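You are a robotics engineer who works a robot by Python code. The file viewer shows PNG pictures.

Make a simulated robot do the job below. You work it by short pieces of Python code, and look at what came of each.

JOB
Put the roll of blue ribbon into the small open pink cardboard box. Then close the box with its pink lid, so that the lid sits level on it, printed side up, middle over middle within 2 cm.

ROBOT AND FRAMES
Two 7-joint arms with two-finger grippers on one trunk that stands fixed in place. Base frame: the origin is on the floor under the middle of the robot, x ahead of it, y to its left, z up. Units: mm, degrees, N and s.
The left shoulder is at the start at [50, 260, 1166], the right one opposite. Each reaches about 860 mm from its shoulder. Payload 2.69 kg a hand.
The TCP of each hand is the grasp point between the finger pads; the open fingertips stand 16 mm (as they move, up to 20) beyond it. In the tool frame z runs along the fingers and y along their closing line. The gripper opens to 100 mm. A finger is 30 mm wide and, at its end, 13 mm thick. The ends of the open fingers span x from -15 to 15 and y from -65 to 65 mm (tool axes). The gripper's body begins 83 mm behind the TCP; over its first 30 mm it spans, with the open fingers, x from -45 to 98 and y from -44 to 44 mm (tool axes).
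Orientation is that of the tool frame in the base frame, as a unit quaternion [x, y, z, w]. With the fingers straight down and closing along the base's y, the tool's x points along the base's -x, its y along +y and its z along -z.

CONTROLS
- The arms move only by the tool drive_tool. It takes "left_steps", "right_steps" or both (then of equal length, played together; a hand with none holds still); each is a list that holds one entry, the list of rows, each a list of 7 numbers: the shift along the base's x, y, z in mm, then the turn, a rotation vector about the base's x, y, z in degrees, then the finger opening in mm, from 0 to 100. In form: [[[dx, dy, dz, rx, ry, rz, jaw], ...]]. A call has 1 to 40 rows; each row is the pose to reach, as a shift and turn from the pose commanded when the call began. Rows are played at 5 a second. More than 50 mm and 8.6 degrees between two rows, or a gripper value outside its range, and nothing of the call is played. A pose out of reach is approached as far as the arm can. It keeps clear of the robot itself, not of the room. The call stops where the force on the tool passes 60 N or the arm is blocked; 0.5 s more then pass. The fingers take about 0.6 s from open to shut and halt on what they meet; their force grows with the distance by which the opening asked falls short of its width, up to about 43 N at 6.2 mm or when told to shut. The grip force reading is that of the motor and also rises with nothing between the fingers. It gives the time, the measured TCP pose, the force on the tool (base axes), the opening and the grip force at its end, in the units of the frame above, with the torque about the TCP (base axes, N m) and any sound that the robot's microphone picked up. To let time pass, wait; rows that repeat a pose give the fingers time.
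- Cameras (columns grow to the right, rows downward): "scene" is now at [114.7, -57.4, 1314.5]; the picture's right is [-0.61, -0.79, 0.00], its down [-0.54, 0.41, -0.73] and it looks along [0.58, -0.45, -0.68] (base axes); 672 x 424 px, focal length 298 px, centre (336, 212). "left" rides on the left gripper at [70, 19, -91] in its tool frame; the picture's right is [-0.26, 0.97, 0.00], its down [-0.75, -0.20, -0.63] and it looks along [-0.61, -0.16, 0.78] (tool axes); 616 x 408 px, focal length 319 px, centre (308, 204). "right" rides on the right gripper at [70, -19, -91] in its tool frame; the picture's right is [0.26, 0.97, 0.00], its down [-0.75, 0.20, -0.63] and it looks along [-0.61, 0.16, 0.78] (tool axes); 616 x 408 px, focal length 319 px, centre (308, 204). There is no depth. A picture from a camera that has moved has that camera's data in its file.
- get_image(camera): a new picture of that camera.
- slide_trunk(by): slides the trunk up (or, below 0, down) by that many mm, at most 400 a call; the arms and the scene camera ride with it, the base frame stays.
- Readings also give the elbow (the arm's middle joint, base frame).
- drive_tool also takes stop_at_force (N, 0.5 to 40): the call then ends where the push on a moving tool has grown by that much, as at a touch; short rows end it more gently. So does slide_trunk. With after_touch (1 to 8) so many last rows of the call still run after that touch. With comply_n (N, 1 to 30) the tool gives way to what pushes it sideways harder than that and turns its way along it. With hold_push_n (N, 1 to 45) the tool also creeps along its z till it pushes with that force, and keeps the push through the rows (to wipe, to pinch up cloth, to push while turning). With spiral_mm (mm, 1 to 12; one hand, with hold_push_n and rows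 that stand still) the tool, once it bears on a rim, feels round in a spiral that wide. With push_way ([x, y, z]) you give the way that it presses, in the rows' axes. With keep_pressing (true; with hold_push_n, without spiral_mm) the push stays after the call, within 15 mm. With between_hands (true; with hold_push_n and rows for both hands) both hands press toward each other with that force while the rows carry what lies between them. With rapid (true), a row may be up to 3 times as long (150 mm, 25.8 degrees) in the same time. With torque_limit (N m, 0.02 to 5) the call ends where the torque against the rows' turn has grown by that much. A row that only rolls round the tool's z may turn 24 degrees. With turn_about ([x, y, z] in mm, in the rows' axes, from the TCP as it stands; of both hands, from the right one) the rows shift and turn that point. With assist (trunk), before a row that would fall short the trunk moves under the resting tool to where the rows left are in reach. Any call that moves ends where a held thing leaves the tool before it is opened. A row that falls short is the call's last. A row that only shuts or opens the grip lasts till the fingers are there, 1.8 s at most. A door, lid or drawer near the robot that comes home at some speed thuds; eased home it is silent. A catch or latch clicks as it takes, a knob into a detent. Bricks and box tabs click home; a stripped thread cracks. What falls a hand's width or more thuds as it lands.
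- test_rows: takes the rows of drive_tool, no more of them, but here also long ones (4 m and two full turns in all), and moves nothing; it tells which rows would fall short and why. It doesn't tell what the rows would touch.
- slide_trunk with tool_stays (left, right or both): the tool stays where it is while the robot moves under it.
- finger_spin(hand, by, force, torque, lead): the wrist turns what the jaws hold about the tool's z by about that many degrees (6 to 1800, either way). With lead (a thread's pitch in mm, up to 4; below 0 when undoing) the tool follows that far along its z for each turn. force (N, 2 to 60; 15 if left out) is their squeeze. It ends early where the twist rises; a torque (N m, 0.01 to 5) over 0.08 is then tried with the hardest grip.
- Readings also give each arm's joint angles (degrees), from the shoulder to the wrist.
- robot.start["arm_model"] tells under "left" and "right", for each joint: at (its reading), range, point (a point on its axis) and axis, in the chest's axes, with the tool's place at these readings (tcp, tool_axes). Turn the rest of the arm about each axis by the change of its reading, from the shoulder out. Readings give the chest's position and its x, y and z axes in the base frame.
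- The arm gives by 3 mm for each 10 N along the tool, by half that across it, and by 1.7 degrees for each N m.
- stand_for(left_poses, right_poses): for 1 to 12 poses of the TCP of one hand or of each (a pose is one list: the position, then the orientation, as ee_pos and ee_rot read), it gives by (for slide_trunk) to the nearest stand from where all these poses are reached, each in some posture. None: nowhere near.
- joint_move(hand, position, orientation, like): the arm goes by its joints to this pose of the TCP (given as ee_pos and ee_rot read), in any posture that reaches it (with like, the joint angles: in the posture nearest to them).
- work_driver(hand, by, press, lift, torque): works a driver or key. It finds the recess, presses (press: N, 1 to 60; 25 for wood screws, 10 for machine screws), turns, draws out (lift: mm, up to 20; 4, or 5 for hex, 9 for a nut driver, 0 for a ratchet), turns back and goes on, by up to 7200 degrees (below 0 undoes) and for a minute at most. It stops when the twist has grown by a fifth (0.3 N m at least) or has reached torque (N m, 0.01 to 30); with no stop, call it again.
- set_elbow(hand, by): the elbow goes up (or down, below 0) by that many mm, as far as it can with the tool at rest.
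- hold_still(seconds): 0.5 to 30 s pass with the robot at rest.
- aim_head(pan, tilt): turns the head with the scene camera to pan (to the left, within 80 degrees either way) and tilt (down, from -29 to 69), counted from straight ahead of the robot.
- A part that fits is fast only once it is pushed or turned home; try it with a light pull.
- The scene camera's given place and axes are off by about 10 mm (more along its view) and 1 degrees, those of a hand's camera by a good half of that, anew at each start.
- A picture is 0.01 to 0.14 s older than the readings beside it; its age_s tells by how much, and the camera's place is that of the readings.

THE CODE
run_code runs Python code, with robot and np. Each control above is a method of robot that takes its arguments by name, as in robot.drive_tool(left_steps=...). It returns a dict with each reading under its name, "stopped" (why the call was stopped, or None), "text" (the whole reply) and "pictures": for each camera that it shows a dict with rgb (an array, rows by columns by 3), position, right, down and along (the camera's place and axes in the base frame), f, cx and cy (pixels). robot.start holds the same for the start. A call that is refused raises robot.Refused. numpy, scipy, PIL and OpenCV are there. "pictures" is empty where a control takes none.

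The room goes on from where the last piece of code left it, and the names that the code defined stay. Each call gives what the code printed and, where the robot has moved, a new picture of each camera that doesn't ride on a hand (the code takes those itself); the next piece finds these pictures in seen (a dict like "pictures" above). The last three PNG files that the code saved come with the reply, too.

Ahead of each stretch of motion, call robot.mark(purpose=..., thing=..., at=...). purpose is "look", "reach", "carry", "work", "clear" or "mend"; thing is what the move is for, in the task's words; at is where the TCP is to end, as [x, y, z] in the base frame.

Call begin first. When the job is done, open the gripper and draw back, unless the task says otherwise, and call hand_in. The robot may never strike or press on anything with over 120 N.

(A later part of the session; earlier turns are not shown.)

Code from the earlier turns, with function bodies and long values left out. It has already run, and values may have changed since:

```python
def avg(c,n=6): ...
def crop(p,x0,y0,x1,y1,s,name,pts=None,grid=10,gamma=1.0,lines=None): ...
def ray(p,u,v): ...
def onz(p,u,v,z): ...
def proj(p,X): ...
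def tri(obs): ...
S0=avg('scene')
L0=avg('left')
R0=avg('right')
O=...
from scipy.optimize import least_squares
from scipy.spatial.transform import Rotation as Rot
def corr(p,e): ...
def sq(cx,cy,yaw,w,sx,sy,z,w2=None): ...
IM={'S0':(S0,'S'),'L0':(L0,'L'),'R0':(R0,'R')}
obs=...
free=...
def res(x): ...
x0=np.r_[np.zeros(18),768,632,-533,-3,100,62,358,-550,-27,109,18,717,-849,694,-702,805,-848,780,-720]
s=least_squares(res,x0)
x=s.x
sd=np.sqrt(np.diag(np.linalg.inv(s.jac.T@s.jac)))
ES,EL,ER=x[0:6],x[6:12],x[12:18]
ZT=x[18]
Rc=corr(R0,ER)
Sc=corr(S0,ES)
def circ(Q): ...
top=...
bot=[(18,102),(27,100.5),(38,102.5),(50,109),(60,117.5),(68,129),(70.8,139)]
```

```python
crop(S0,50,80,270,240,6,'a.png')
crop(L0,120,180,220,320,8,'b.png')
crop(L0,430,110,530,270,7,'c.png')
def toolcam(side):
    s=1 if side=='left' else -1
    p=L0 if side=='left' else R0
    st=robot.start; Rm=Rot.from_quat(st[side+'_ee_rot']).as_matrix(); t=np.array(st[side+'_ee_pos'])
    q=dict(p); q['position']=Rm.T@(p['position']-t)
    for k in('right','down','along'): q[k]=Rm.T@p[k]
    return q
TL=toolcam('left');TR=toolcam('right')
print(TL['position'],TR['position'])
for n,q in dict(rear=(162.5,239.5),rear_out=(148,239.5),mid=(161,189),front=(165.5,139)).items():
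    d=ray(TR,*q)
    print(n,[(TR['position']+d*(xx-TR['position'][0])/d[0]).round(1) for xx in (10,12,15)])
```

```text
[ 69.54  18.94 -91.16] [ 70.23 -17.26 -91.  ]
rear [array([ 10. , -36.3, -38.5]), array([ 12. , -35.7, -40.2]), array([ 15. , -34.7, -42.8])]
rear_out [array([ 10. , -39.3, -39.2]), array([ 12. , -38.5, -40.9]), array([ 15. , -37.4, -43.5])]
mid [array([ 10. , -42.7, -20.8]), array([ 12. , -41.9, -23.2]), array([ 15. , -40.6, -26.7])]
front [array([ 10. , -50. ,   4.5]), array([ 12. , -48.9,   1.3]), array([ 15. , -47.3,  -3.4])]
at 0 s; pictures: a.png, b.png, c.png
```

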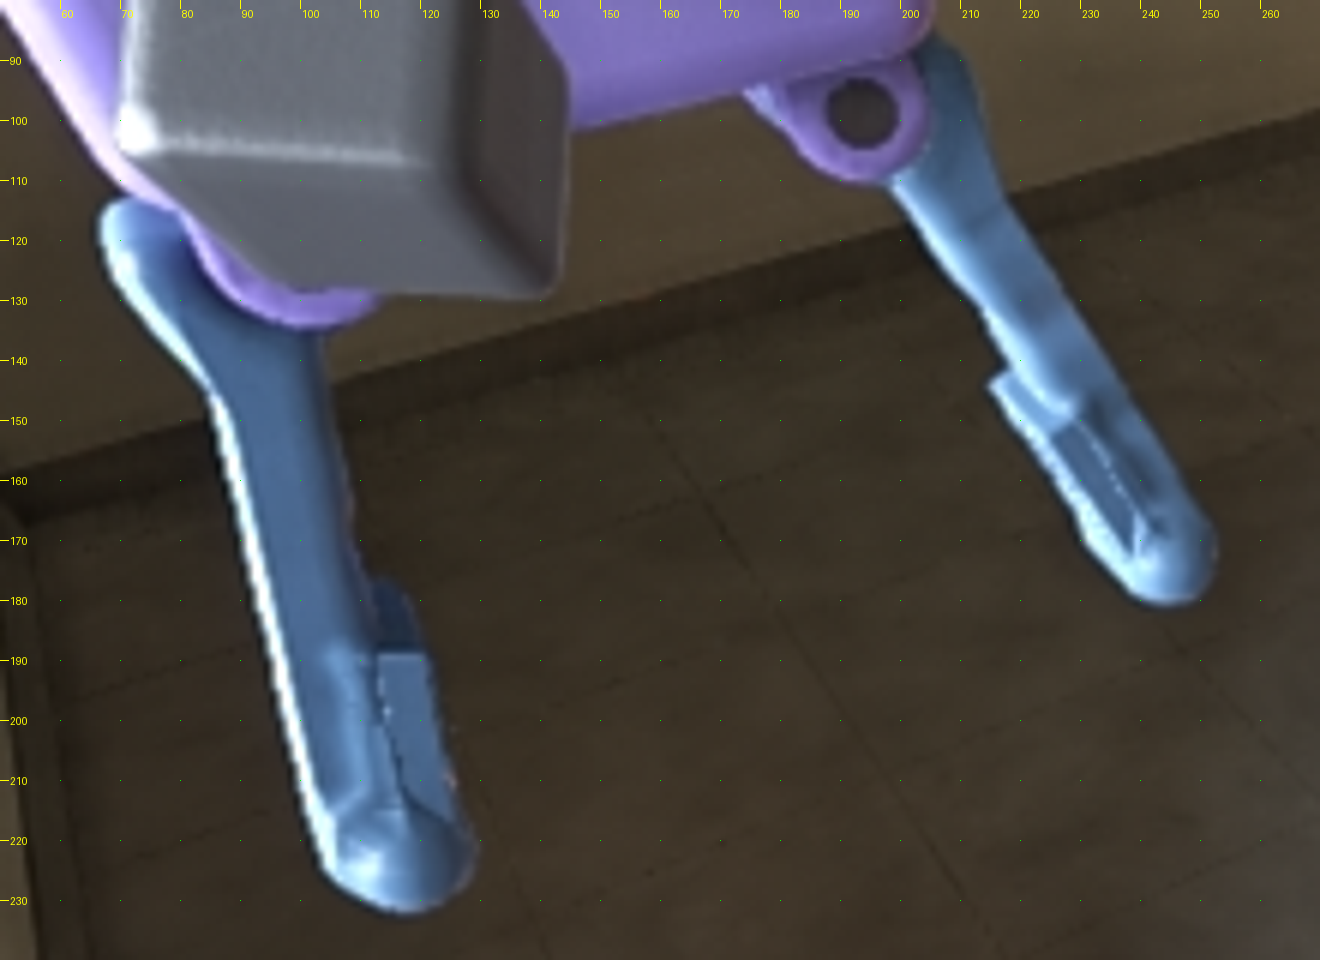

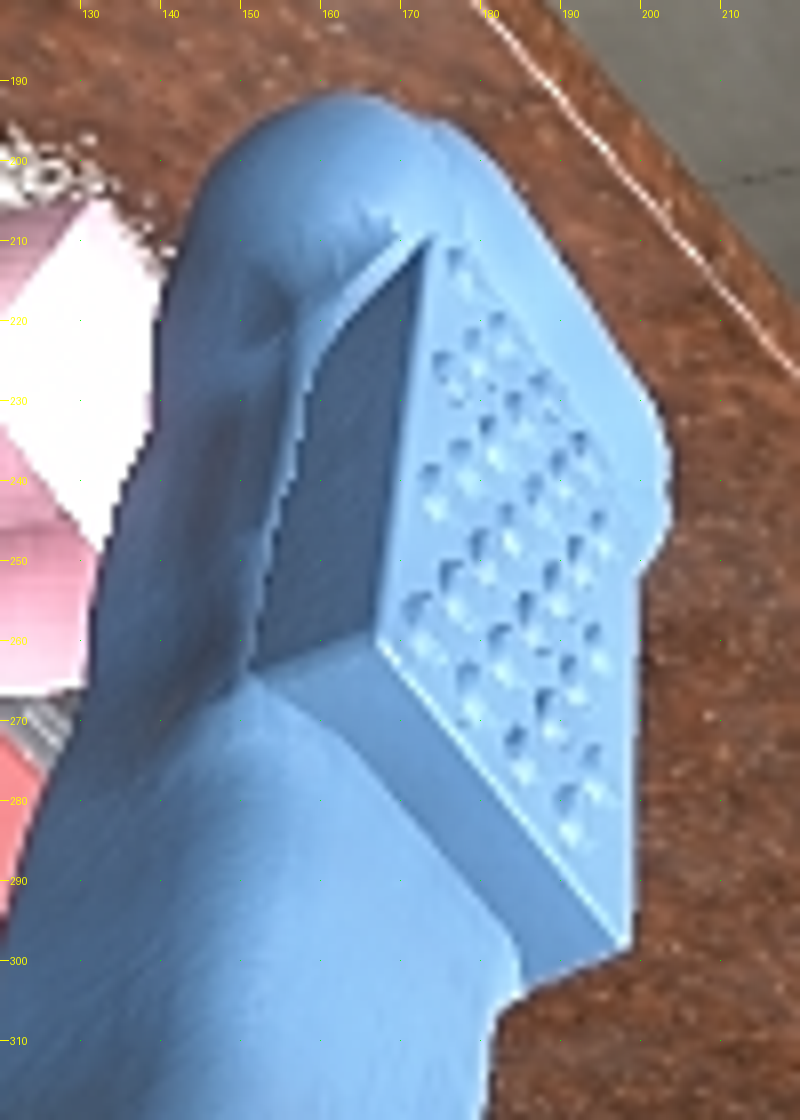

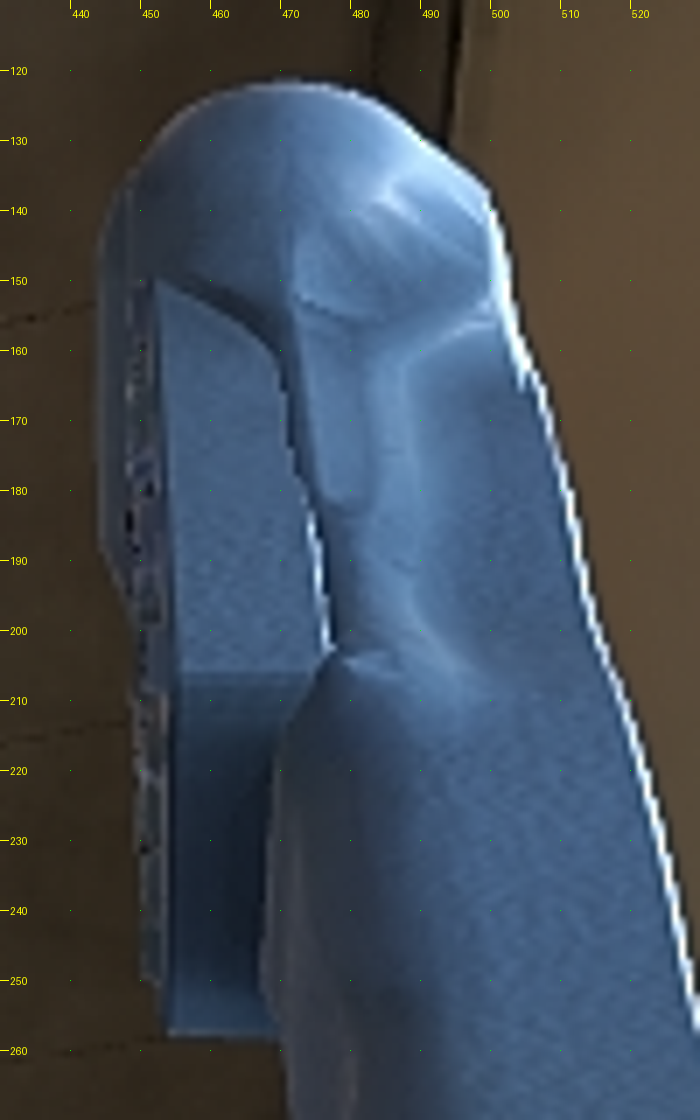

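```python
def Rdown(yaw): # fingers down; yaw = turn about z from start pose
    return Rot.from_euler('z',yaw,degrees=True)*Rot.from_quat([0,1,0,0])
def Rside(yaw,pitch,yup,roll=0):
    # tool z along heading yaw, pitched down; tool y up (yup=1) or down
    M=np.array([[0,0,1],[yup,0,0],[0,yup,0]],float)
    return Rot.from_euler('ZYX',[yaw,pitch,roll],degrees=True)*Rot.from_matrix(M)
def pose(p,R): return [*map(float,p),*map(float,R.as_quat())]
A=[pose([479,-733,795],Rdown(-49)),pose([479,-733,880],Rdown(-49)),pose([626,-532,880],Rdown(-49)),pose([626,-532,795],Rdown(-49)),pose([420,-585,795],Rdown(-27)),pose([330,-535,795],Rdown(-33))]
print(robot.stand_for(right_poses=A)['text'])
for yup in(1,-1):
    B=[pose([195,-445,787],Rside(-33,0,yup)),pose([230,-467,787],Rside(-33,0,yup)),pose([565,-528,850],Rside(-4,0,yup)),pose([565,-528,880],Rside(-4,20,yup))]
    print(yup,robot.stand_for(right_poses=B)['text']); print(robot.stand_for(right_poses=A+B)['text'])
AM=robot.start['arm_model']['right']
def fk(q,cz=1166.5):
    T=np.eye(4);pts=[]
    for i in range(7):
        a=np.array(AM['axis'][i]);a/=np.linalg.norm(a);p=np.array(AM['point'][i])
        pts.append(T[:3,:3]@p+T[:3,3]+[0,0,cz])
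        Rm=Rot.from_rotvec(a*np.radians(q[i]-AM['at'][i])).as_matrix();M=np.eye(4);M[:3,:3]=Rm;M[:3,3]=p-Rm@p;T=T@M
    return T[:3,:3]@np.array(AM['tcp'])+T[:3,3]+[0,0,cz],Rot.from_matrix(T[:3,:3]@np.array(AM['tool_axes']).T),np.array(pts)
lo,hi=np.array(AM['range']).T
def ik(p,R,q0,cz):
    def f(q):
        t,r,_=fk(q,cz);return np.r_[t-p,5*np.degrees((r*R.inv()).as_rotvec()),0.02*(q-q0)]
    s=least_squares(f,np.clip(q0,lo+1,hi-1),bounds=(lo,hi));return s.x,np.linalg.norm(s.fun[:6])
for yup in(1,-1):
  q=np.array(AM['at']);cz=1030
  B=[pose([195,-445,787],Rside(-33,0,yup)),pose([230,-467,787],Rside(-33,0,yup)),pose([565,-528,850],Rside(-4,0,yup))]
  pp=np.array([273.6,-424,933]);RR=Rdown(0)
  for P_ in A+B:
    p=np.array(P_[:3]);R_=Rot.from_quat(P_[3:]);rv=(R_*RR.inv()).as_rotvec()
    for t in np.linspace(0,1,7)[1:]: q,e=ik(pp+(p-pp)*t,Rot.from_rotvec(rv*t)*RR,q,cz)
    pp,RR=p,R_;print(yup,p,q.round(0),round(e,1),fk(q,cz)[2][3].round(0))
# finger outline from the scene picture of the left hand
for n,q,xx in [('pivot',(193.5,99),355),('knee',(217,113),358),('out',(235,141),358),('out2',(250,165),358),('tipc',(244.5,172.5),363),('in',(198.5,111),365),('tipc2',(117,220),363),('knee2',(85,147),370)]:
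    d=ray(Sc,*q);X=Sc['position']+d*(xx-Sc['position'][0])/d[0];print(n,X-[370.4,-74.1,1158])
```

```text
by: None
1 by: 0.0
by: None
-1 by: 0.0
by: None
1 [ 479. -733.  795.] [  70.   59.  -43.   29. -121.   95. -166.] 0.0 [ 228. -535.  982.]
1 [ 479. -733.  880.] [  83.   58.  -45.   27. -127.  103. -168.] 0.0 [ 237. -533. 1022.]
1 [ 626. -532.  880.] [  85.   36.  -47.   29. -128.  104. -145.] 0.0 [ 325. -443. 1018.]
1 [ 626. -532.  795.] [  76.   37.  -46.   30. -126.   97. -144.] 0.0 [ 318. -445.  975.]
1 [ 420. -585.  795.] [  39.   82.  -38.   89.  -96.   91. -149.] 0.0 [  99. -585.  994.]
1 [ 330. -535.  795.] [  34.  103.  -48.  113.  -85.   73. -134.] 0.0 [  26. -584. 1089.]
1 [ 195. -445.  787.] [ 104.  147. -125.  144. -164.   27.  -37.] 187.9 [-207. -453.  953.]
1 [ 230. -467.  787.] [ 110.  147. -126.  144. -164.   31.  -38.] 163.4 [-198. -453.  929.]
1 [ 565. -528.  850.] [ 170.  147. -147.  108. -109.   29. -122.] 65.2 [  20. -449.  760.]
-1 [ 479. -733.  795.] [  70.   59.  -43.   29. -121.   95. -166.] 0.0 [ 228. -535.  982.]
-1 [ 479. -733.  880.] [  83.   58.  -45.   27. -127.  103. -168.] 0.0 [ 237. -533. 1022.]
-1 [ 626. -532.  880.] [  85.   36.  -47.   29. -128.  104. -145.] 0.0 [ 325. -443. 1018.]
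-1 [ 626. -532.  795.] [  76.   37.  -46.   30. -126.   97. -144.] 0.0 [ 318. -445.  975.]
-1 [ 420. -585.  795.] [  39.   82.  -38.   89.  -96.   91. -149.] 0.0 [  99. -585.  994.]
-1 [ 330. -535.  795.] [  34.  103.  -48.  113.  -85.   73. -134.] 0.0 [  26. -584. 1089.]
-1 [ 195. -445.  787.] [ -66.  147.  -12.  144. -164.  115.  -84.] 160.3 [ 309. -443. 1124.]
-1 [ 230. -467.  787.] [ -66.  147.  -11.  144. -164.  115.  -84.] 129.9 [ 309. -443. 1124.]
-1 [ 565. -528.  850.] [ -45.  147.    2.  110. -164.   57. -125.] 170.0 [ 260. -439. 1213.]
pivot [-15.4  -31.68  75.26]
knee [-12.4  -46.81  58.83]
out [-12.4  -55.5   29.88]
out2 [-12.4  -63.95   0.5 ]
tipc [ -7.4  -58.29  -8.73]
in [ -5.4  -34.63  61.52]
tipc2 [-7.4  56.28 -6.9 ]
knee2 [-0.4  47.66 55.66]
at 0 s; pictures: scene
```

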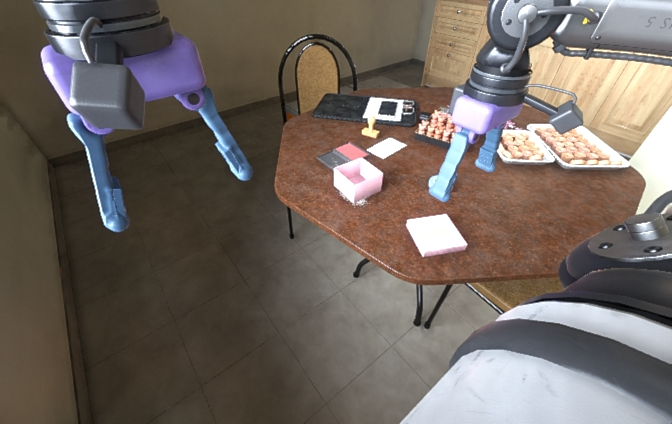

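```python
for P_ in A: print(P_[:3],robot.stand_for(right_poses=[P_])['text'])
def lean(yaw,head,a): # fingers lean outward toward heading
    return Rot.from_rotvec(np.radians(a)*np.array([np.sin(np.radians(head)),-np.cos(np.radians(head)),0]))*Rdown(yaw)
for a in (2,4,6,10):
    print(a,[robot.stand_for(right_poses=[pose(P_[:3],lean(-49,-49,a))])['text'] for P_ in A[:4]])
cur=np.array(robot.start['right_ee_pos'])
for p in ([479,-733,795],[479,-733,930],[626,-532,930],[626,-532,1010]):
    print(robot.test_rows(right_steps=[[[*(np.array(p)-cur),0,0,-49,90]]])['text'])
```

```text
[479.0, -733.0, 795.0] by: None
[479.0, -733.0, 880.0] by: None
[626.0, -532.0, 880.0] by: None
[626.0, -532.0, 795.0] by: None
[420.0, -585.0, 795.0] by: 0.0
[330.0, -535.0, 795.0] by: 0.0
2 ['by: None', 'by: None', 'by: None', 'by: None']
4 ['by: None', 'by: None', 'by: None', 'by: None']
6 ['by: -200.0', 'by: -100.0', 'by: -100.0', 'by: -200.0']
10 ['by: -100.0', 'by: -100.0', 'by: -100.0', 'by: -100.0']
right hand would fall short: row 1 (row 1: joint 7 at its end (1 is at the shoulder); short by 12.0 mm and 1.0 degrees; the last pose is in reach with the trunk moved by -50.0 mm; with assist the robot looks for a place from which the rows are in reach)
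every row is in reach
every row is in reach
every row is in reach
at 0 s; pictures: scene
```

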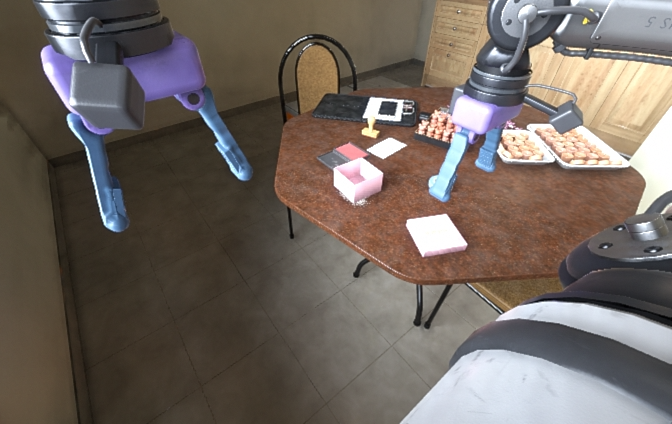

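```python
rng=np.random.default_rng(0)
def ikall(p,R_,cz,n=25):
    out=[]
    for i in range(n):
        q,e=ik(np.array(p,float),R_,rng.uniform(lo,hi),cz)
        if e<1: out.append(q)
    return sorted(out,key=lambda q:fk(q,cz)[2][3][1])
for cz in(1046,):
  for yup in(1,-1):
    for p,h in(([205,-451,787],-33),([565,-528,860],-4)):
        print(cz,yup,p)
        for q in ikall(p,Rside(h,0,yup),cz,16): print('   ',q.round(0),fk(q,cz)[2][3].round(0))
```

```text
1046 1 [205, -451, 787]
    [148.  97. 119. 138. 107. 115.  41.] [  28. -586.  992.]
    [-32.  83. -61. 138. 107. 115.  41.] [  28. -586.  992.]
    [ -32.   83.  -61.  138.  -73. -115. -139.] [  28. -586.  992.]
    [ -32.   83.  -61.  138.  -73. -115. -139.] [  28. -586.  992.]
    [ -66.   -9.   23.  138. -131.  -19. -120.] [-241. -215.  896.]
    [-59. -23.  32. 138. -11.  13. 116.] [-204. -141.  871.]
1046 1 [565, -528, 860]
    [ 26.  84. -54. 102. 121.  34.  52.] [  83. -586. 1004.]
    [ 111.   81. -147.  102.  123.   43.   61.] [ 114. -584. 1052.]
    [  -6.   74.  -13.  102.  -57.  -24. -140.] [  60. -576.  951.]
    [ -7.  73. -12. 102. 124.  23.  38.] [  58. -575.  946.]
    [ -9.  56.   5. 102. -26. -11. 172.] [  41. -535.  863.]
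    [ -9.  56.   5. 102. -24. -11. 170.] [  41. -534.  861.]
    [  -7.   48.   11.  102. -164.   10.  -58.] [  42. -507.  826.]
    [  -7.   48.   11.  102. -164.   10.  -58.] [  42. -507.  826.]
    [ -7.  47.  11. 102.  18. -10. 120.] [  42. -505.  824.]
    [111.  16. 147. 102. -20. -90. -63.] [ 351. -359. 1141.]
    [110.  14. 146. 102. 161.  90. 119.] [ 354. -354. 1138.]
    [  31.   -7.   60.  102. -132.   64. -158.] [ 230. -235.  770.]
    [ 43. -12.  73. 102.  41. -74.  11.] [ 278. -208.  813.]
1046 -1 [205, -451, 787]
    [ 148.   97.  119.  138.  -73. -115.   41.] [  28. -586.  992.]
    [ 148.   97.  119.  138.  -73. -115.   41.] [  28. -586.  992.]
    [ -31.   83.  -61.  138.  -73. -115.   41.] [  28. -586.  992.]
    [ -32.   83.  -61.  138.  -73. -115.   41.] [  28. -586.  992.]
    [ -32.   83.  -61.  138.  -73. -115.   41.] [  28. -586.  992.]
    [ -31.   83.  -61.  138.  -73. -115.   41.] [  28. -586.  992.]
    [ -35.   83.  -58.  138.  106.  115. -139.] [  26. -585.  992.]
    [ 122.  101.  147.  138.  104.  110. -141.] [  -1. -582.  993.]
    [ 122.  101.  147.  138.  104.  110. -141.] [  -1. -582.  993.]
1046 -1 [565, -528, 860]
    [  80.   84. -112.  102.  -58.  -39.   57.] [  98. -587. 1029.]
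    [ 38.  84. -68. 102. -59. -35.  53.] [  87. -587. 1011.]
    [  86.   84. -120.  102.  -58.  -39.   57.] [ 101. -586. 1033.]
    [  96.   83. -130.  102.  -58.  -40.   58.] [ 104. -586. 1038.]
    [  -4.   76.  -17.  102.  122.   26. -138.] [  63. -579.  960.]
    [ -9.  56.   5. 102. 154.  11. 172.] [  41. -535.  863.]
    [ -9.  56.   5. 102. 156.  11. 169.] [  41. -533.  860.]
    [ -9.  54.   7. 102. 164.  10. 160.] [  40. -528.  852.]
    [ -9.  54.   7. 102. 164.  10. 160.] [  40. -528.  852.]
    [ -7.  46.  12. 102.  23. -11. -66.] [  43. -501.  819.]
    [ -5.  40.  16. 102.  43. -14. -92.] [  49. -477.  796.]
    [111.  16. 147. 102. -20. -90. 117.] [ 351. -359. 1141.]
    [111.  16. 147. 102. -20. -90. 117.] [ 351. -359. 1141.]
    [108.  11. 143. 102. 164.  91. -58.] [ 361. -337. 1128.]
    [  12.    9.   38.  102.   57.  -44. -139.] [ 134. -326.  733.]
    [ 98.   1. 132. 102.  -3. -94. 137.] [ 379. -279. 1077.]
at 0 s; pictures: none, as the robot has not moved
```

```python
ST={'p':np.array(robot.start['right_ee_pos']),'R':Rdown(0),'j':100.}
def show(r):
    print({k:r[k] for k in('stopped','time_s','right_ee_pos','right_ee_rot','right_wrist_force','right_torque','right_finger_gap','right_finger_force','right_joint angles','right_elbow','chest position') if k in r}, [l for l in r['text'].split('\n') if 'sound' in l.lower() or 'short' in l.lower()])
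def rows_for(way,step=30,astep=6,ease=True,jaw0=None):
    # way: list of (pos,R,jaw); smooth path through the waypoints
    from scipy.interpolate import PchipInterpolator
    Ps=[ST['p']]+[np.array(w[0],float) for w in way];Rs=[ST['R']]+[w[1] for w in way];Js=[ST['j']]+[w[2] for w in way]
    T=[0]
    for i in range(1,len(Ps)): T.append(T[-1]+max(np.linalg.norm(Ps[i]-Ps[i-1])/step,np.degrees((Rs[i]*Rs[i-1].inv()).magnitude())/astep,.3))
    from scipy.spatial.transform import Slerp
    fp=PchipInterpolator(T,np.array(Ps));fr=Slerp(T,Rot.concatenate(Rs))
    n=int(np.ceil(T[-1]))+(1 if ease else 0);u=np.arange(1,n+1)/n
    if ease: u=u-0.3*np.sin(2*np.pi*u)/(2*np.pi)
    t=np.clip(u*T[-1],0,T[-1])
    return [[*map(float,fp(a)-ST['p']),*map(float,np.degrees((fr(a)*ST['R'].inv()).as_rotvec())),float(np.interp(a,T,Js))] for a in t]
def go(way,step=30,astep=6,hold=0,ease=True,**kw):
    rows=rows_for(way,step,astep,ease);rows+=[rows[-1]]*hold
    r=robot.drive_tool(right_steps=[rows],**kw);show(r)
    if r['stopped']: ST.update(p=np.array(r['right_ee_pos']),R=Rot.from_quat(r['right_ee_rot']),j=way[-1][2])
    else: ST.update(p=np.array(way[-1][0],float),R=way[-1][1],j=way[-1][2])
    return r
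def test(way,step=30,astep=6):
    t=robot.test_rows(right_steps=[rows_for(way,step,astep)])['text'];print(t);return 'every row' in t
robot.mark(purpose='reach',thing='roll of blue ribbon',at=[479,-733,798])
r=robot.slide_trunk(by=-115);show(r);ST['p']=np.array(r['right_ee_pos'])
S1=avg('scene');L1=avg('left');R1=avg('right')
way=[([479,-733,860],Rdown(-49),92)]
if test(way):
    r=go(way)
    S2=avg('scene');L2=avg('left');R2=avg('right')
    crop(R2,0,0,616,408,2,'b.png',grid=50)
crop(R1,0,0,616,408,2,'a.png',grid=50)
crop(L1,0,0,616,408,2,'c.png',grid=50)
```

```text
{'stopped': None, 'time_s': 2.0, 'right_ee_pos': [275.0, -423.1, 954.1], 'right_ee_rot': [-0.001, 1.0, 0.0, 0.001], 'right_wrist_force': [-0.4, -0.4, -0.6], 'right_torque': [0.03, 0.03, 0.01], 'right_finger_gap': 100.0, 'right_finger_force': 0.1, 'right_joint angles': [43.4, 110.4, -28.5, 132.7, -68.0, 91.8, -149.0], 'right_elbow': [-12.6, -573.7, 1141.2], 'chest position': [-0.1, 1.2, 1052.8]} []
every row is in reach
{'stopped': None, 'time_s': 5.3, 'right_ee_pos': [477.9, -733.9, 859.9], 'right_ee_rot': [0.415, 0.91, 0.0, 0.0], 'right_wrist_force': [-0.3, 0.5, -0.2], 'right_torque': [-0.01, 0.0, 0.01], 'right_finger_gap': 92.9, 'right_finger_force': 0.2, 'right_joint angles': [74.5, 58.0, -37.3, 29.2, -129.0, 100.6, -167.4], 'right_elbow': [233.6, -533.4, 1015.6], 'chest position': [-0.0, 1.1, 1053.1]} []
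at 5 s; pictures: scene, b.png, a.png, c.png
```

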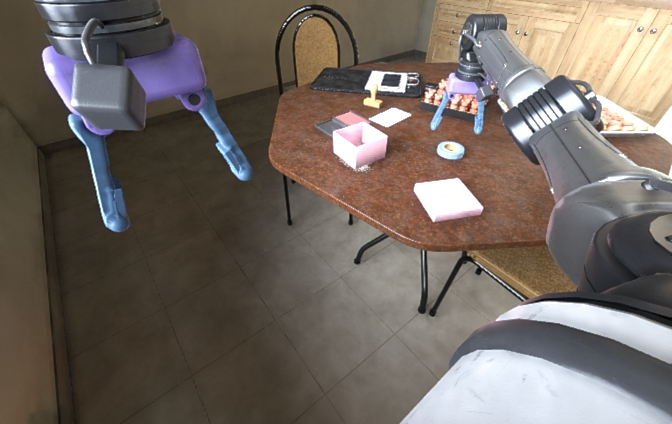

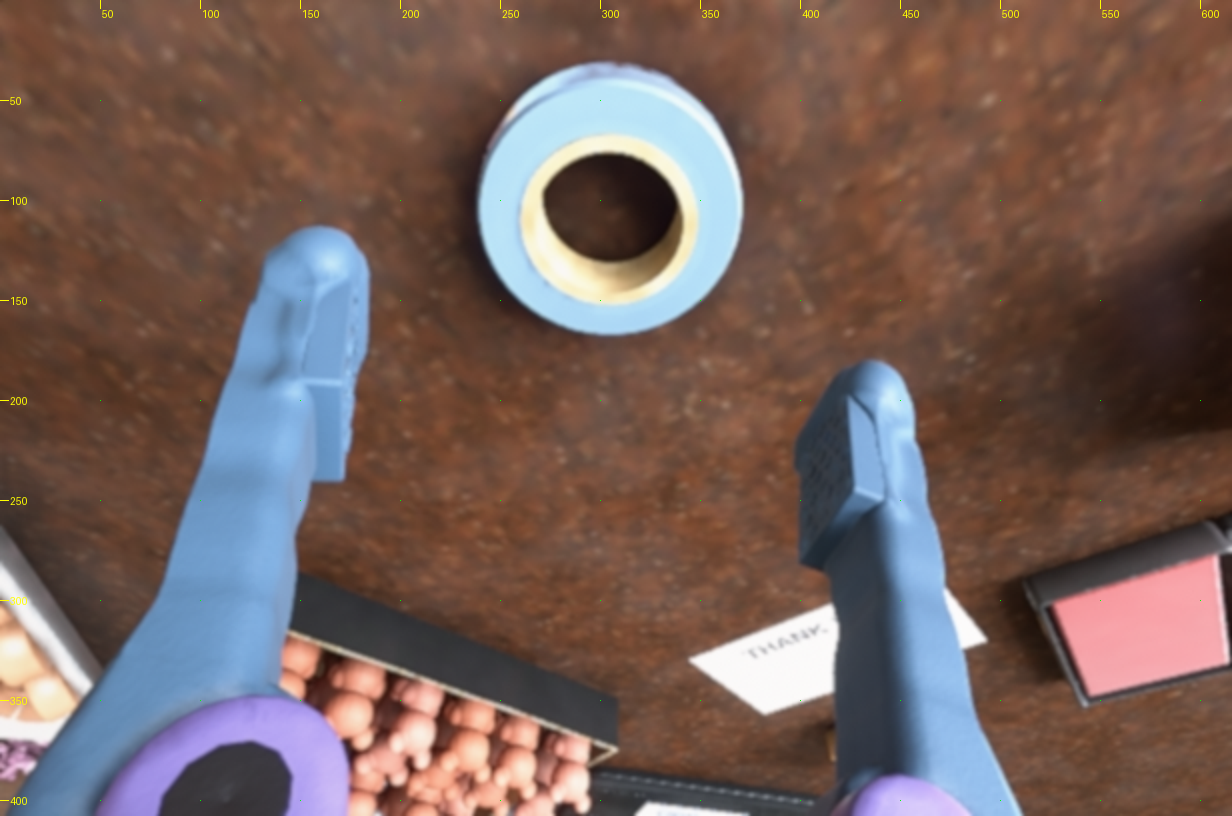

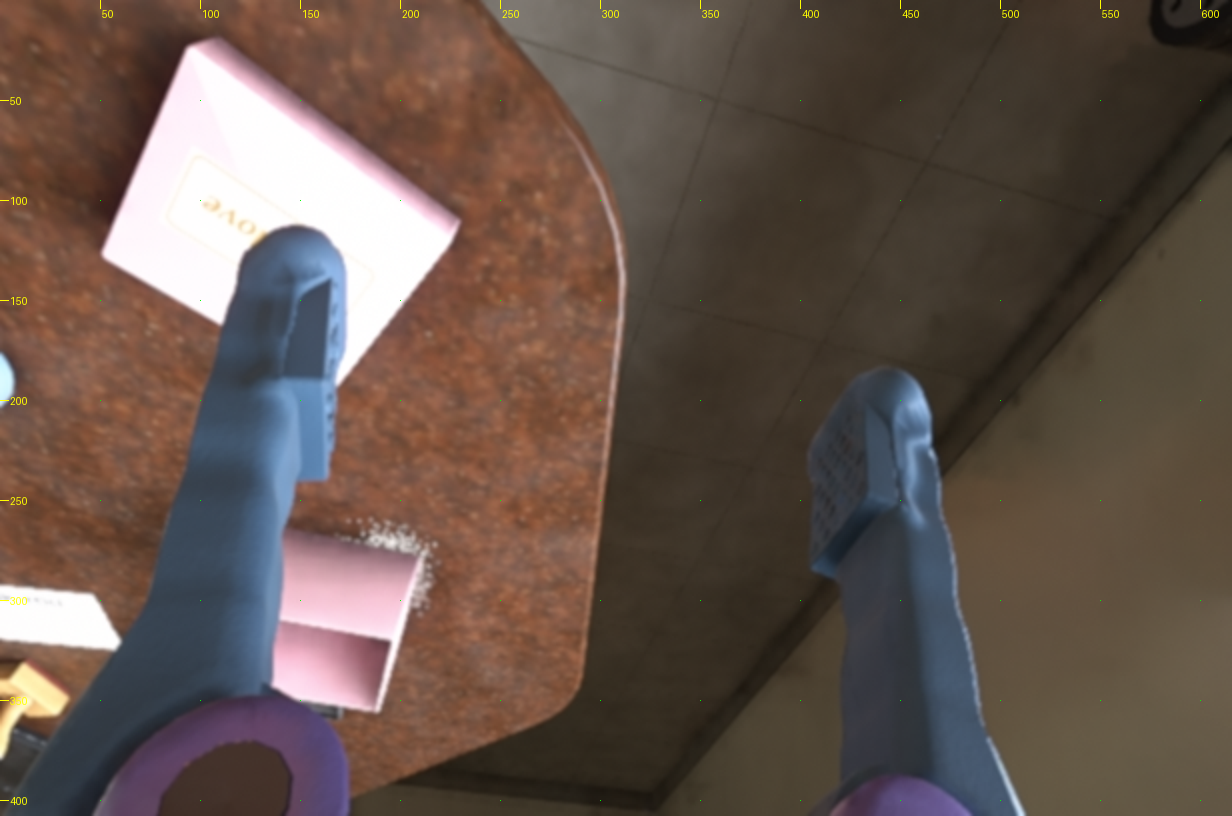

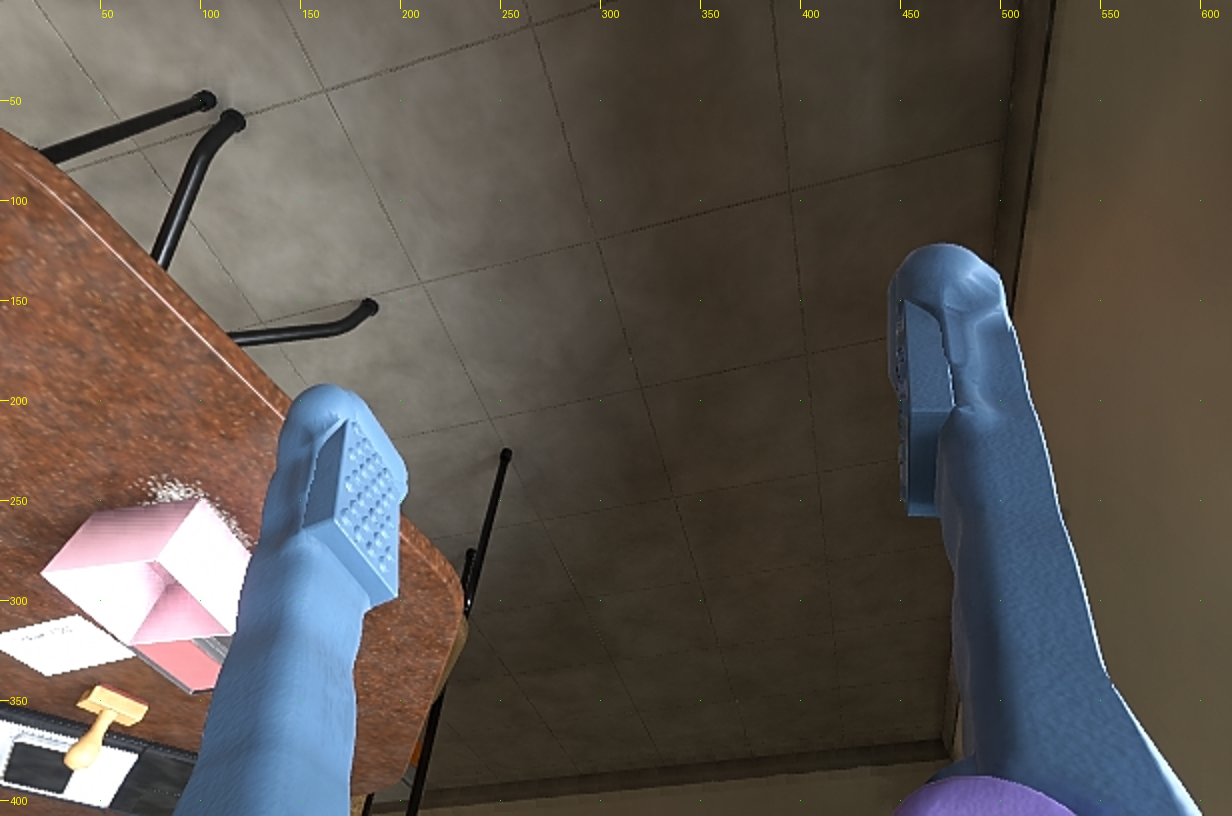

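```python
crop(S2,320,95,500,230,8,'a.png',gamma=1.5)
crop(R1,0,0,260,370,4,'b.png',grid=10)
crop(R2,220,20,510,370,4,'c.png',grid=10)
```

```text
at 5 s; pictures: a.png, b.png, c.png
```

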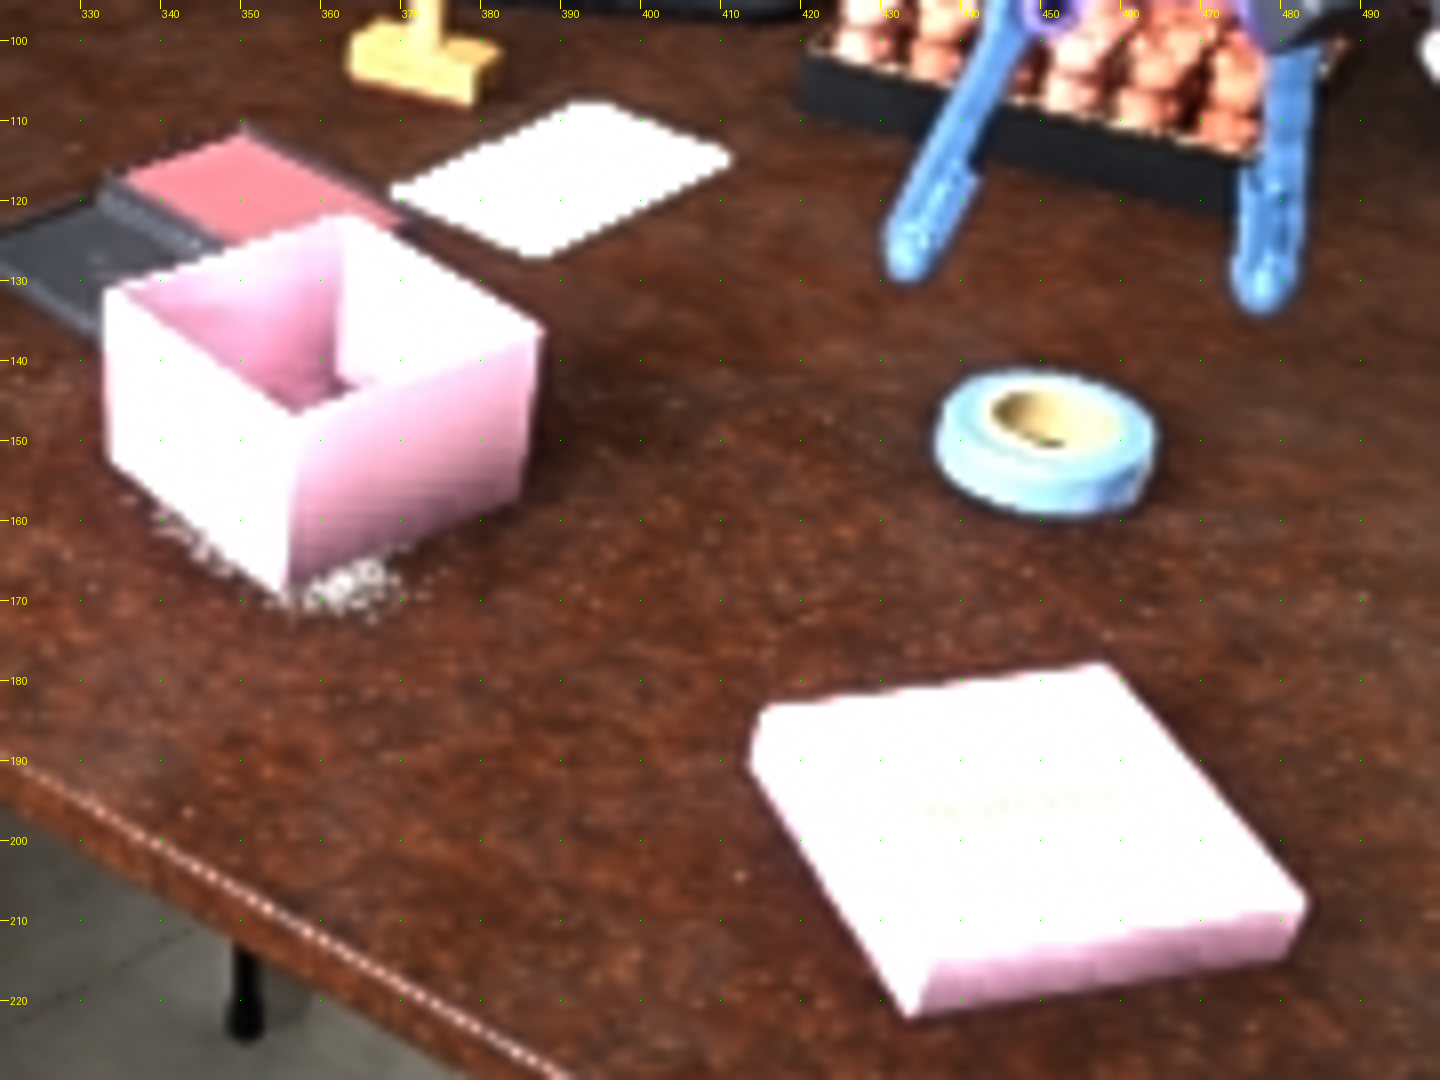

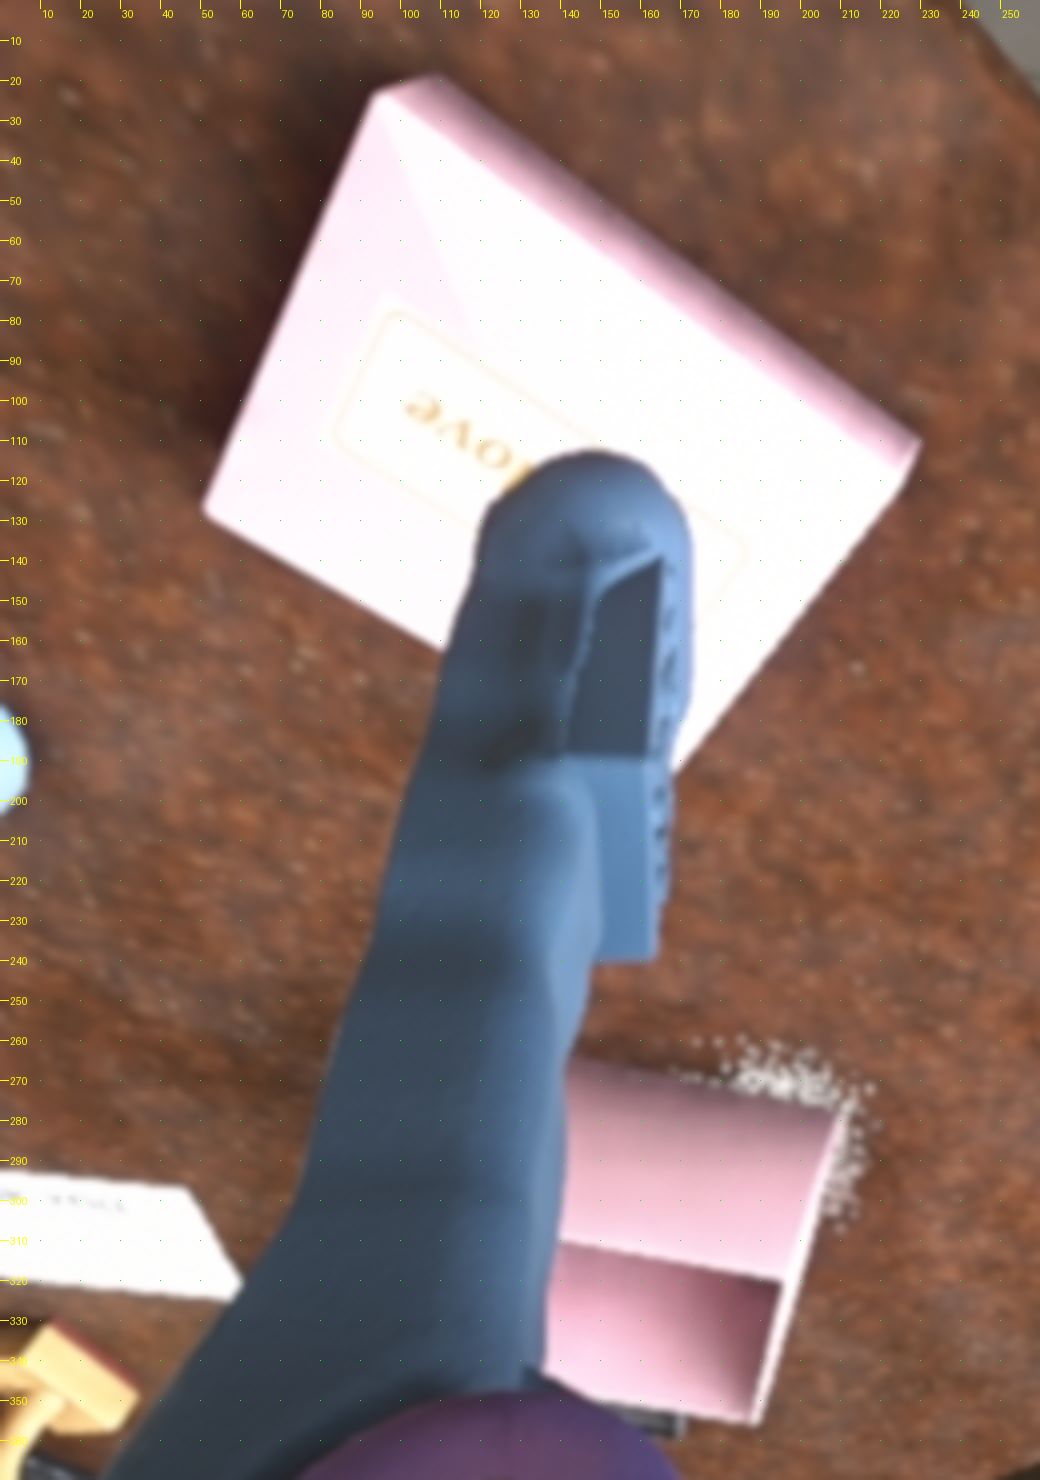

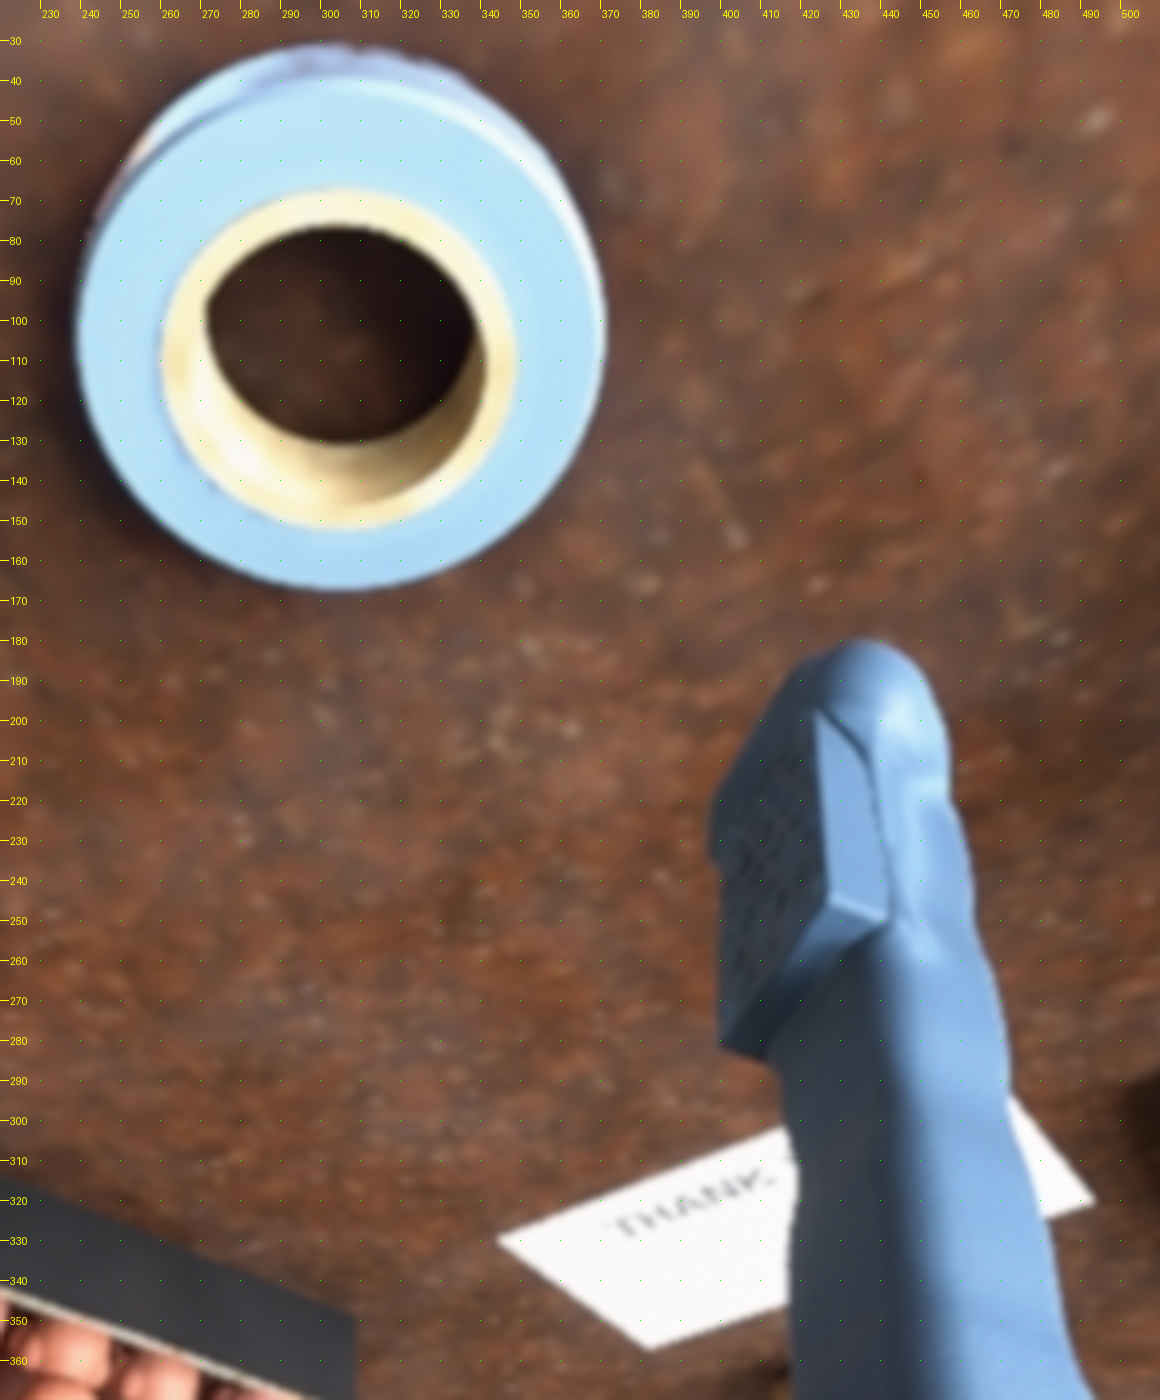

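```python
IM.update(S2=(S2,'S'),R1=(R1,'R'),R2=(R2,'R'),L1=(L1,'L'))
obs+=[('S2','b',-1,1,1,357,147),('S2','b',1,1,1,333,131.2),('S2','b',1,-1,1,363,121.3),('S2','b',-1,-1,1,388,136),('S2','b',-1,1,0,355.5,169.8),('S2','b',1,1,0,333.6,152.3),('S2','b',-1,-1,0,385,157),
('S2','l',1,1,1,415.3,183.5),('S2','l',1,-1,1,458,177.8),('S2','l',-1,-1,1,483.6,207.8),('S2','l',-1,1,1,436.3,215.5),('S2','l',-1,1,0,433.6,222.3),('S2','l',-1,-1,0,480.5,214.4),('S2','l',1,1,0,413.7,190.3),
('R1','l',-1,-1,1,93.5,23),('R1','l',-1,-1,0,109,17.5),('R1','l',1,-1,1,50.3,128),('R1','l',-1,1,0,231,109.7),('R1','l',-1,1,1,226.5,120),
('R1','b',-1,1,1,197,319.5),('R1','b',1,1,1,189.3,356),('R1','b',-1,1,0,211,277),
('L1','b',-1,1,1,78,280.5),('L1','b',-1,-1,1,20,287),('L1','b',1,-1,1,65,322),('L1','b',-1,1,0,101,249.5)]
free[0]+=[('S2',412,114.7),('R2',343.5,330)];free[1]+=[('S2',387,127.6),('R1',46.7,297),('L1',39,307)];free[2]+=[('S2',393.5,107.2),('R2',382.5,357.5),('L1',24,338)];free[3]+=[('S2',368,119),('R2',494.5,320.7),('L1',68,328)]
# circles: (image, level(0 bottom,1 top), radius index, points)
cir=[('R0',1,0,[(2.3,120),(4.5,130.5),(13,141),(25,150),(36,154.7),(48,156.3)]),('R0',0,0,bot[1:]),
('R0',1,1,[(12,125),(22,115.7),(35,119),(50,131),(54,140),(44,149.3),(30,146.5),(17,136)]),
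('R2',1,0,[(239,103),(250,141),(275,161),(305,167.5),(340,158.5),(361,138),(371.5,103)]),('R2',0,0,[(262,47.5),(280,35.5),(303,30.7),(330,36),(350,50.5)]),
('R2',1,1,[(260,110),(305,66.7),(349.3,110),(305,152.5)]),
('R2',1,2,[(273,93),(285,81),(305,75.5),(325,81),(338,96),(341.7,112),(330,137.5)]),('R2',0,2,[(271.5,100),(280,121),(305,131),(330,120.5),(338,103)]),
('S2',0,0,[(437,152),(442,157),(452,159.5),(460,158.2)]),('S2',1,0,[(438.5,144.5),(448,141.2),(458,143.3),(464.5,149)])]
# fingertip ball centres in the scene camera: (image, tcp, R, tool point, u, v)
tips=[('S2',[477.9,-733.9,859.9],Rdown(-49),[0,53.9,9.3],433.3,126.7),('S2',[477.9,-733.9,859.9],Rdown(-49),[0,-53.9,9.3],477.7,130.5),
('S0',[370.4,-74.1,1158],Rdown(0),[7.5,-57.5,8.5],244.5,172.5),('S0',[370.4,-74.1,1158],Rdown(0),[7.5,57.5,8.5],117,220.5)]
# mirrored pad corners in the hand cameras: (front, rear)
def nomcam(s):
    r=np.array([-0.2588*s,0.9659,0]);a=np.array([-0.608,-0.163*s,0.777]);a-=r*(a@r);a/=np.linalg.norm(a)
    return dict(position=np.array([70,18.8*s,-91.]),right=r,along=a,down=np.cross(a,r),f=318.7,cx=308.,cy=204.)
pads=[('R',-1,0,165.5,139),('R',-1,1,161,189),('L',-1,0,173.5,209.5),('L',-1,1,166.8,260),('L',1,0,452,150),('L',1,1,455,206)]
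def solve(extra=None,verbose=True):
    names=list(IM)
    def unpack(x):
        E={'S':x[0:6],'L':x[6:12],'R':x[12:18]}
        N=x[49:].reshape(-1,6)
        return E,{k:corr(IM[k][0],E[IM[k][1]]+N[i]) for i,k in enumerate(names)},N
    def res(x):
        E,C,N=unpack(x); zt=x[18]; b=x[19:24]; l=x[24:29]; ro=x[37:43]; pd=x[43:49].reshape(2,3)
        r=[E['S']/[7,7,10,.7,.7,.7],E['L']/[4,4,6,.4,.4,.4],E['R']/[4,4,6,.4,.4,.4],(N/[.7,.7,.7,.06,.06,.06]).ravel()]
        for im,o,sx,sy,t,u,v in obs:
            m=b if o=='b' else l
            r.append((proj(C[im],sq(*m[:4],sx,sy,zt+t*m[4]))-[u,v])/.5)
        for i,f in enumerate(free):
            X=[*x[29+2*i:31+2*i],zt+.5]
            for im,u,v in f: r.append((proj(C[im],X)-[u,v])/.7)
        for im,lev,k,pts in cir:
            for q in pts:
                X=onz(C[im],*q,zt+lev*ro[2]);r.append([(np.linalg.norm(X[:2]-ro[:2])-ro[3+k])/(np.linalg.norm(X-C[im]['position'])/300*.8)])
        for im,t,R_,tp,u,v in tips: r.append((proj(C[im],np.array(t)+R_.apply(tp))-[u,v])/1.)
        for c,s_,k,u,v in pads: r.append((proj(corr(nomcam(1 if c=='L' else -1),E[c]),pd[k]*[1,s_,1])-[u,v])/1.)
        r.append((pd[0]-[10,49.5,4])/[2,1,2]);r.append([(pd[0,0]-pd[1,0])/.5])
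        if extra: r.append(extra(x))
        return np.concatenate(r)
    x0=np.r_[X0[:49],np.zeros(6*len(names))]
    s=least_squares(res,x0); x=s.x; sd=np.sqrt(np.diag(np.linalg.inv(s.jac.T@s.jac)))
    if verbose: print(s.cost,len(s.fun),x[:18].reshape(3,6),sd[:18].reshape(3,6),x[18:29],sd[18:29],x[37:49],sd[37:43],sep='\n')
    return x,unpack(x)[0],unpack(x)[1]
X0=np.r_[x[:37],479,-733,16,35,23,19,10,50,4,10,43,-21]
X0,E,C=solve()
```

```text
60.007180115394114
292
[[ -2.08   0.53 -13.02   0.46   0.39   0.65]
 [  0.66  -3.25   1.13   0.28  -0.66  -0.23]
 [  3.28  -0.46  -3.47  -0.5   -0.38  -0.44]]
[[1.72 1.09 1.61 0.12 0.14 0.13]
 [0.53 1.06 1.67 0.13 0.12 0.11]
 [0.62 1.13 1.54 0.13 0.14 0.13]]
[ 781.3   620.84 -531.03   -3.85   99.02   62.14  353.23 -549.01  -26.86  106.14   20.29]
[1.57 1.7  1.26 0.21 0.47 0.42 1.18 0.83 0.18 0.35 0.44]
[ 473.23 -729.36   17.06   33.91   22.94   18.77   10.71   50.34    3.64   10.76   42.65  -22.56]
[1.22 1.3  0.66 0.28 0.25 0.17]
at 5 s; pictures: none, as the robot has not moved
```

```python
robot.mark(purpose='reach',thing='roll of blue ribbon',at=[473.7,-729.3,803.5])
r=go([([474,-729.3,830],Rdown(-49),90),([474,-729.3,803.5],Rdown(-49),86)],step=14)
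r=go([([474,-729.3,803.5],Rdown(-49),63)],ease=False,hold=1)
R3=avg('right');S3=avg('scene');crop(R3,0,0,616,408,2,'a.png',grid=50);crop(S3,400,95,520,190,8,'b.png')
```

```text
{'stopped': None, 'time_s': 6.9, 'right_ee_pos': [472.0, -729.6, 802.9], 'right_ee_rot': [0.415, 0.91, -0.001, 0.0], 'right_wrist_force': [-0.4, -0.1, 0.3], 'right_torque': [0.02, 0.0, -0.02], 'right_finger_gap': 86.0, 'right_finger_force': 0.1, 'right_joint angles': [63.6, 59.6, -35.5, 33.9, -123.4, 95.5, -164.7], 'right_elbow': [215.9, -538.4, 987.2], 'chest position': [-0.0, 1.1, 1053.1]} []
{'stopped': None, 'time_s': 8.0, 'right_ee_pos': [472.2, -729.5, 803.3], 'right_ee_rot': [0.415, 0.91, -0.001, 0.0], 'right_wrist_force': [-0.2, -0.7, -0.1], 'right_torque': [-0.02, -0.01, -0.01], 'right_finger_gap': 67.3, 'right_finger_force': 21.1, 'right_joint angles': [63.6, 59.6, -35.5, 34.0, -123.4, 95.5, -164.7], 'right_elbow': [215.9, -538.4, 987.2], 'chest position': [-0.0, 1.1, 1053.1]} []
at 8 s; pictures: scene, a.png, b.png
```

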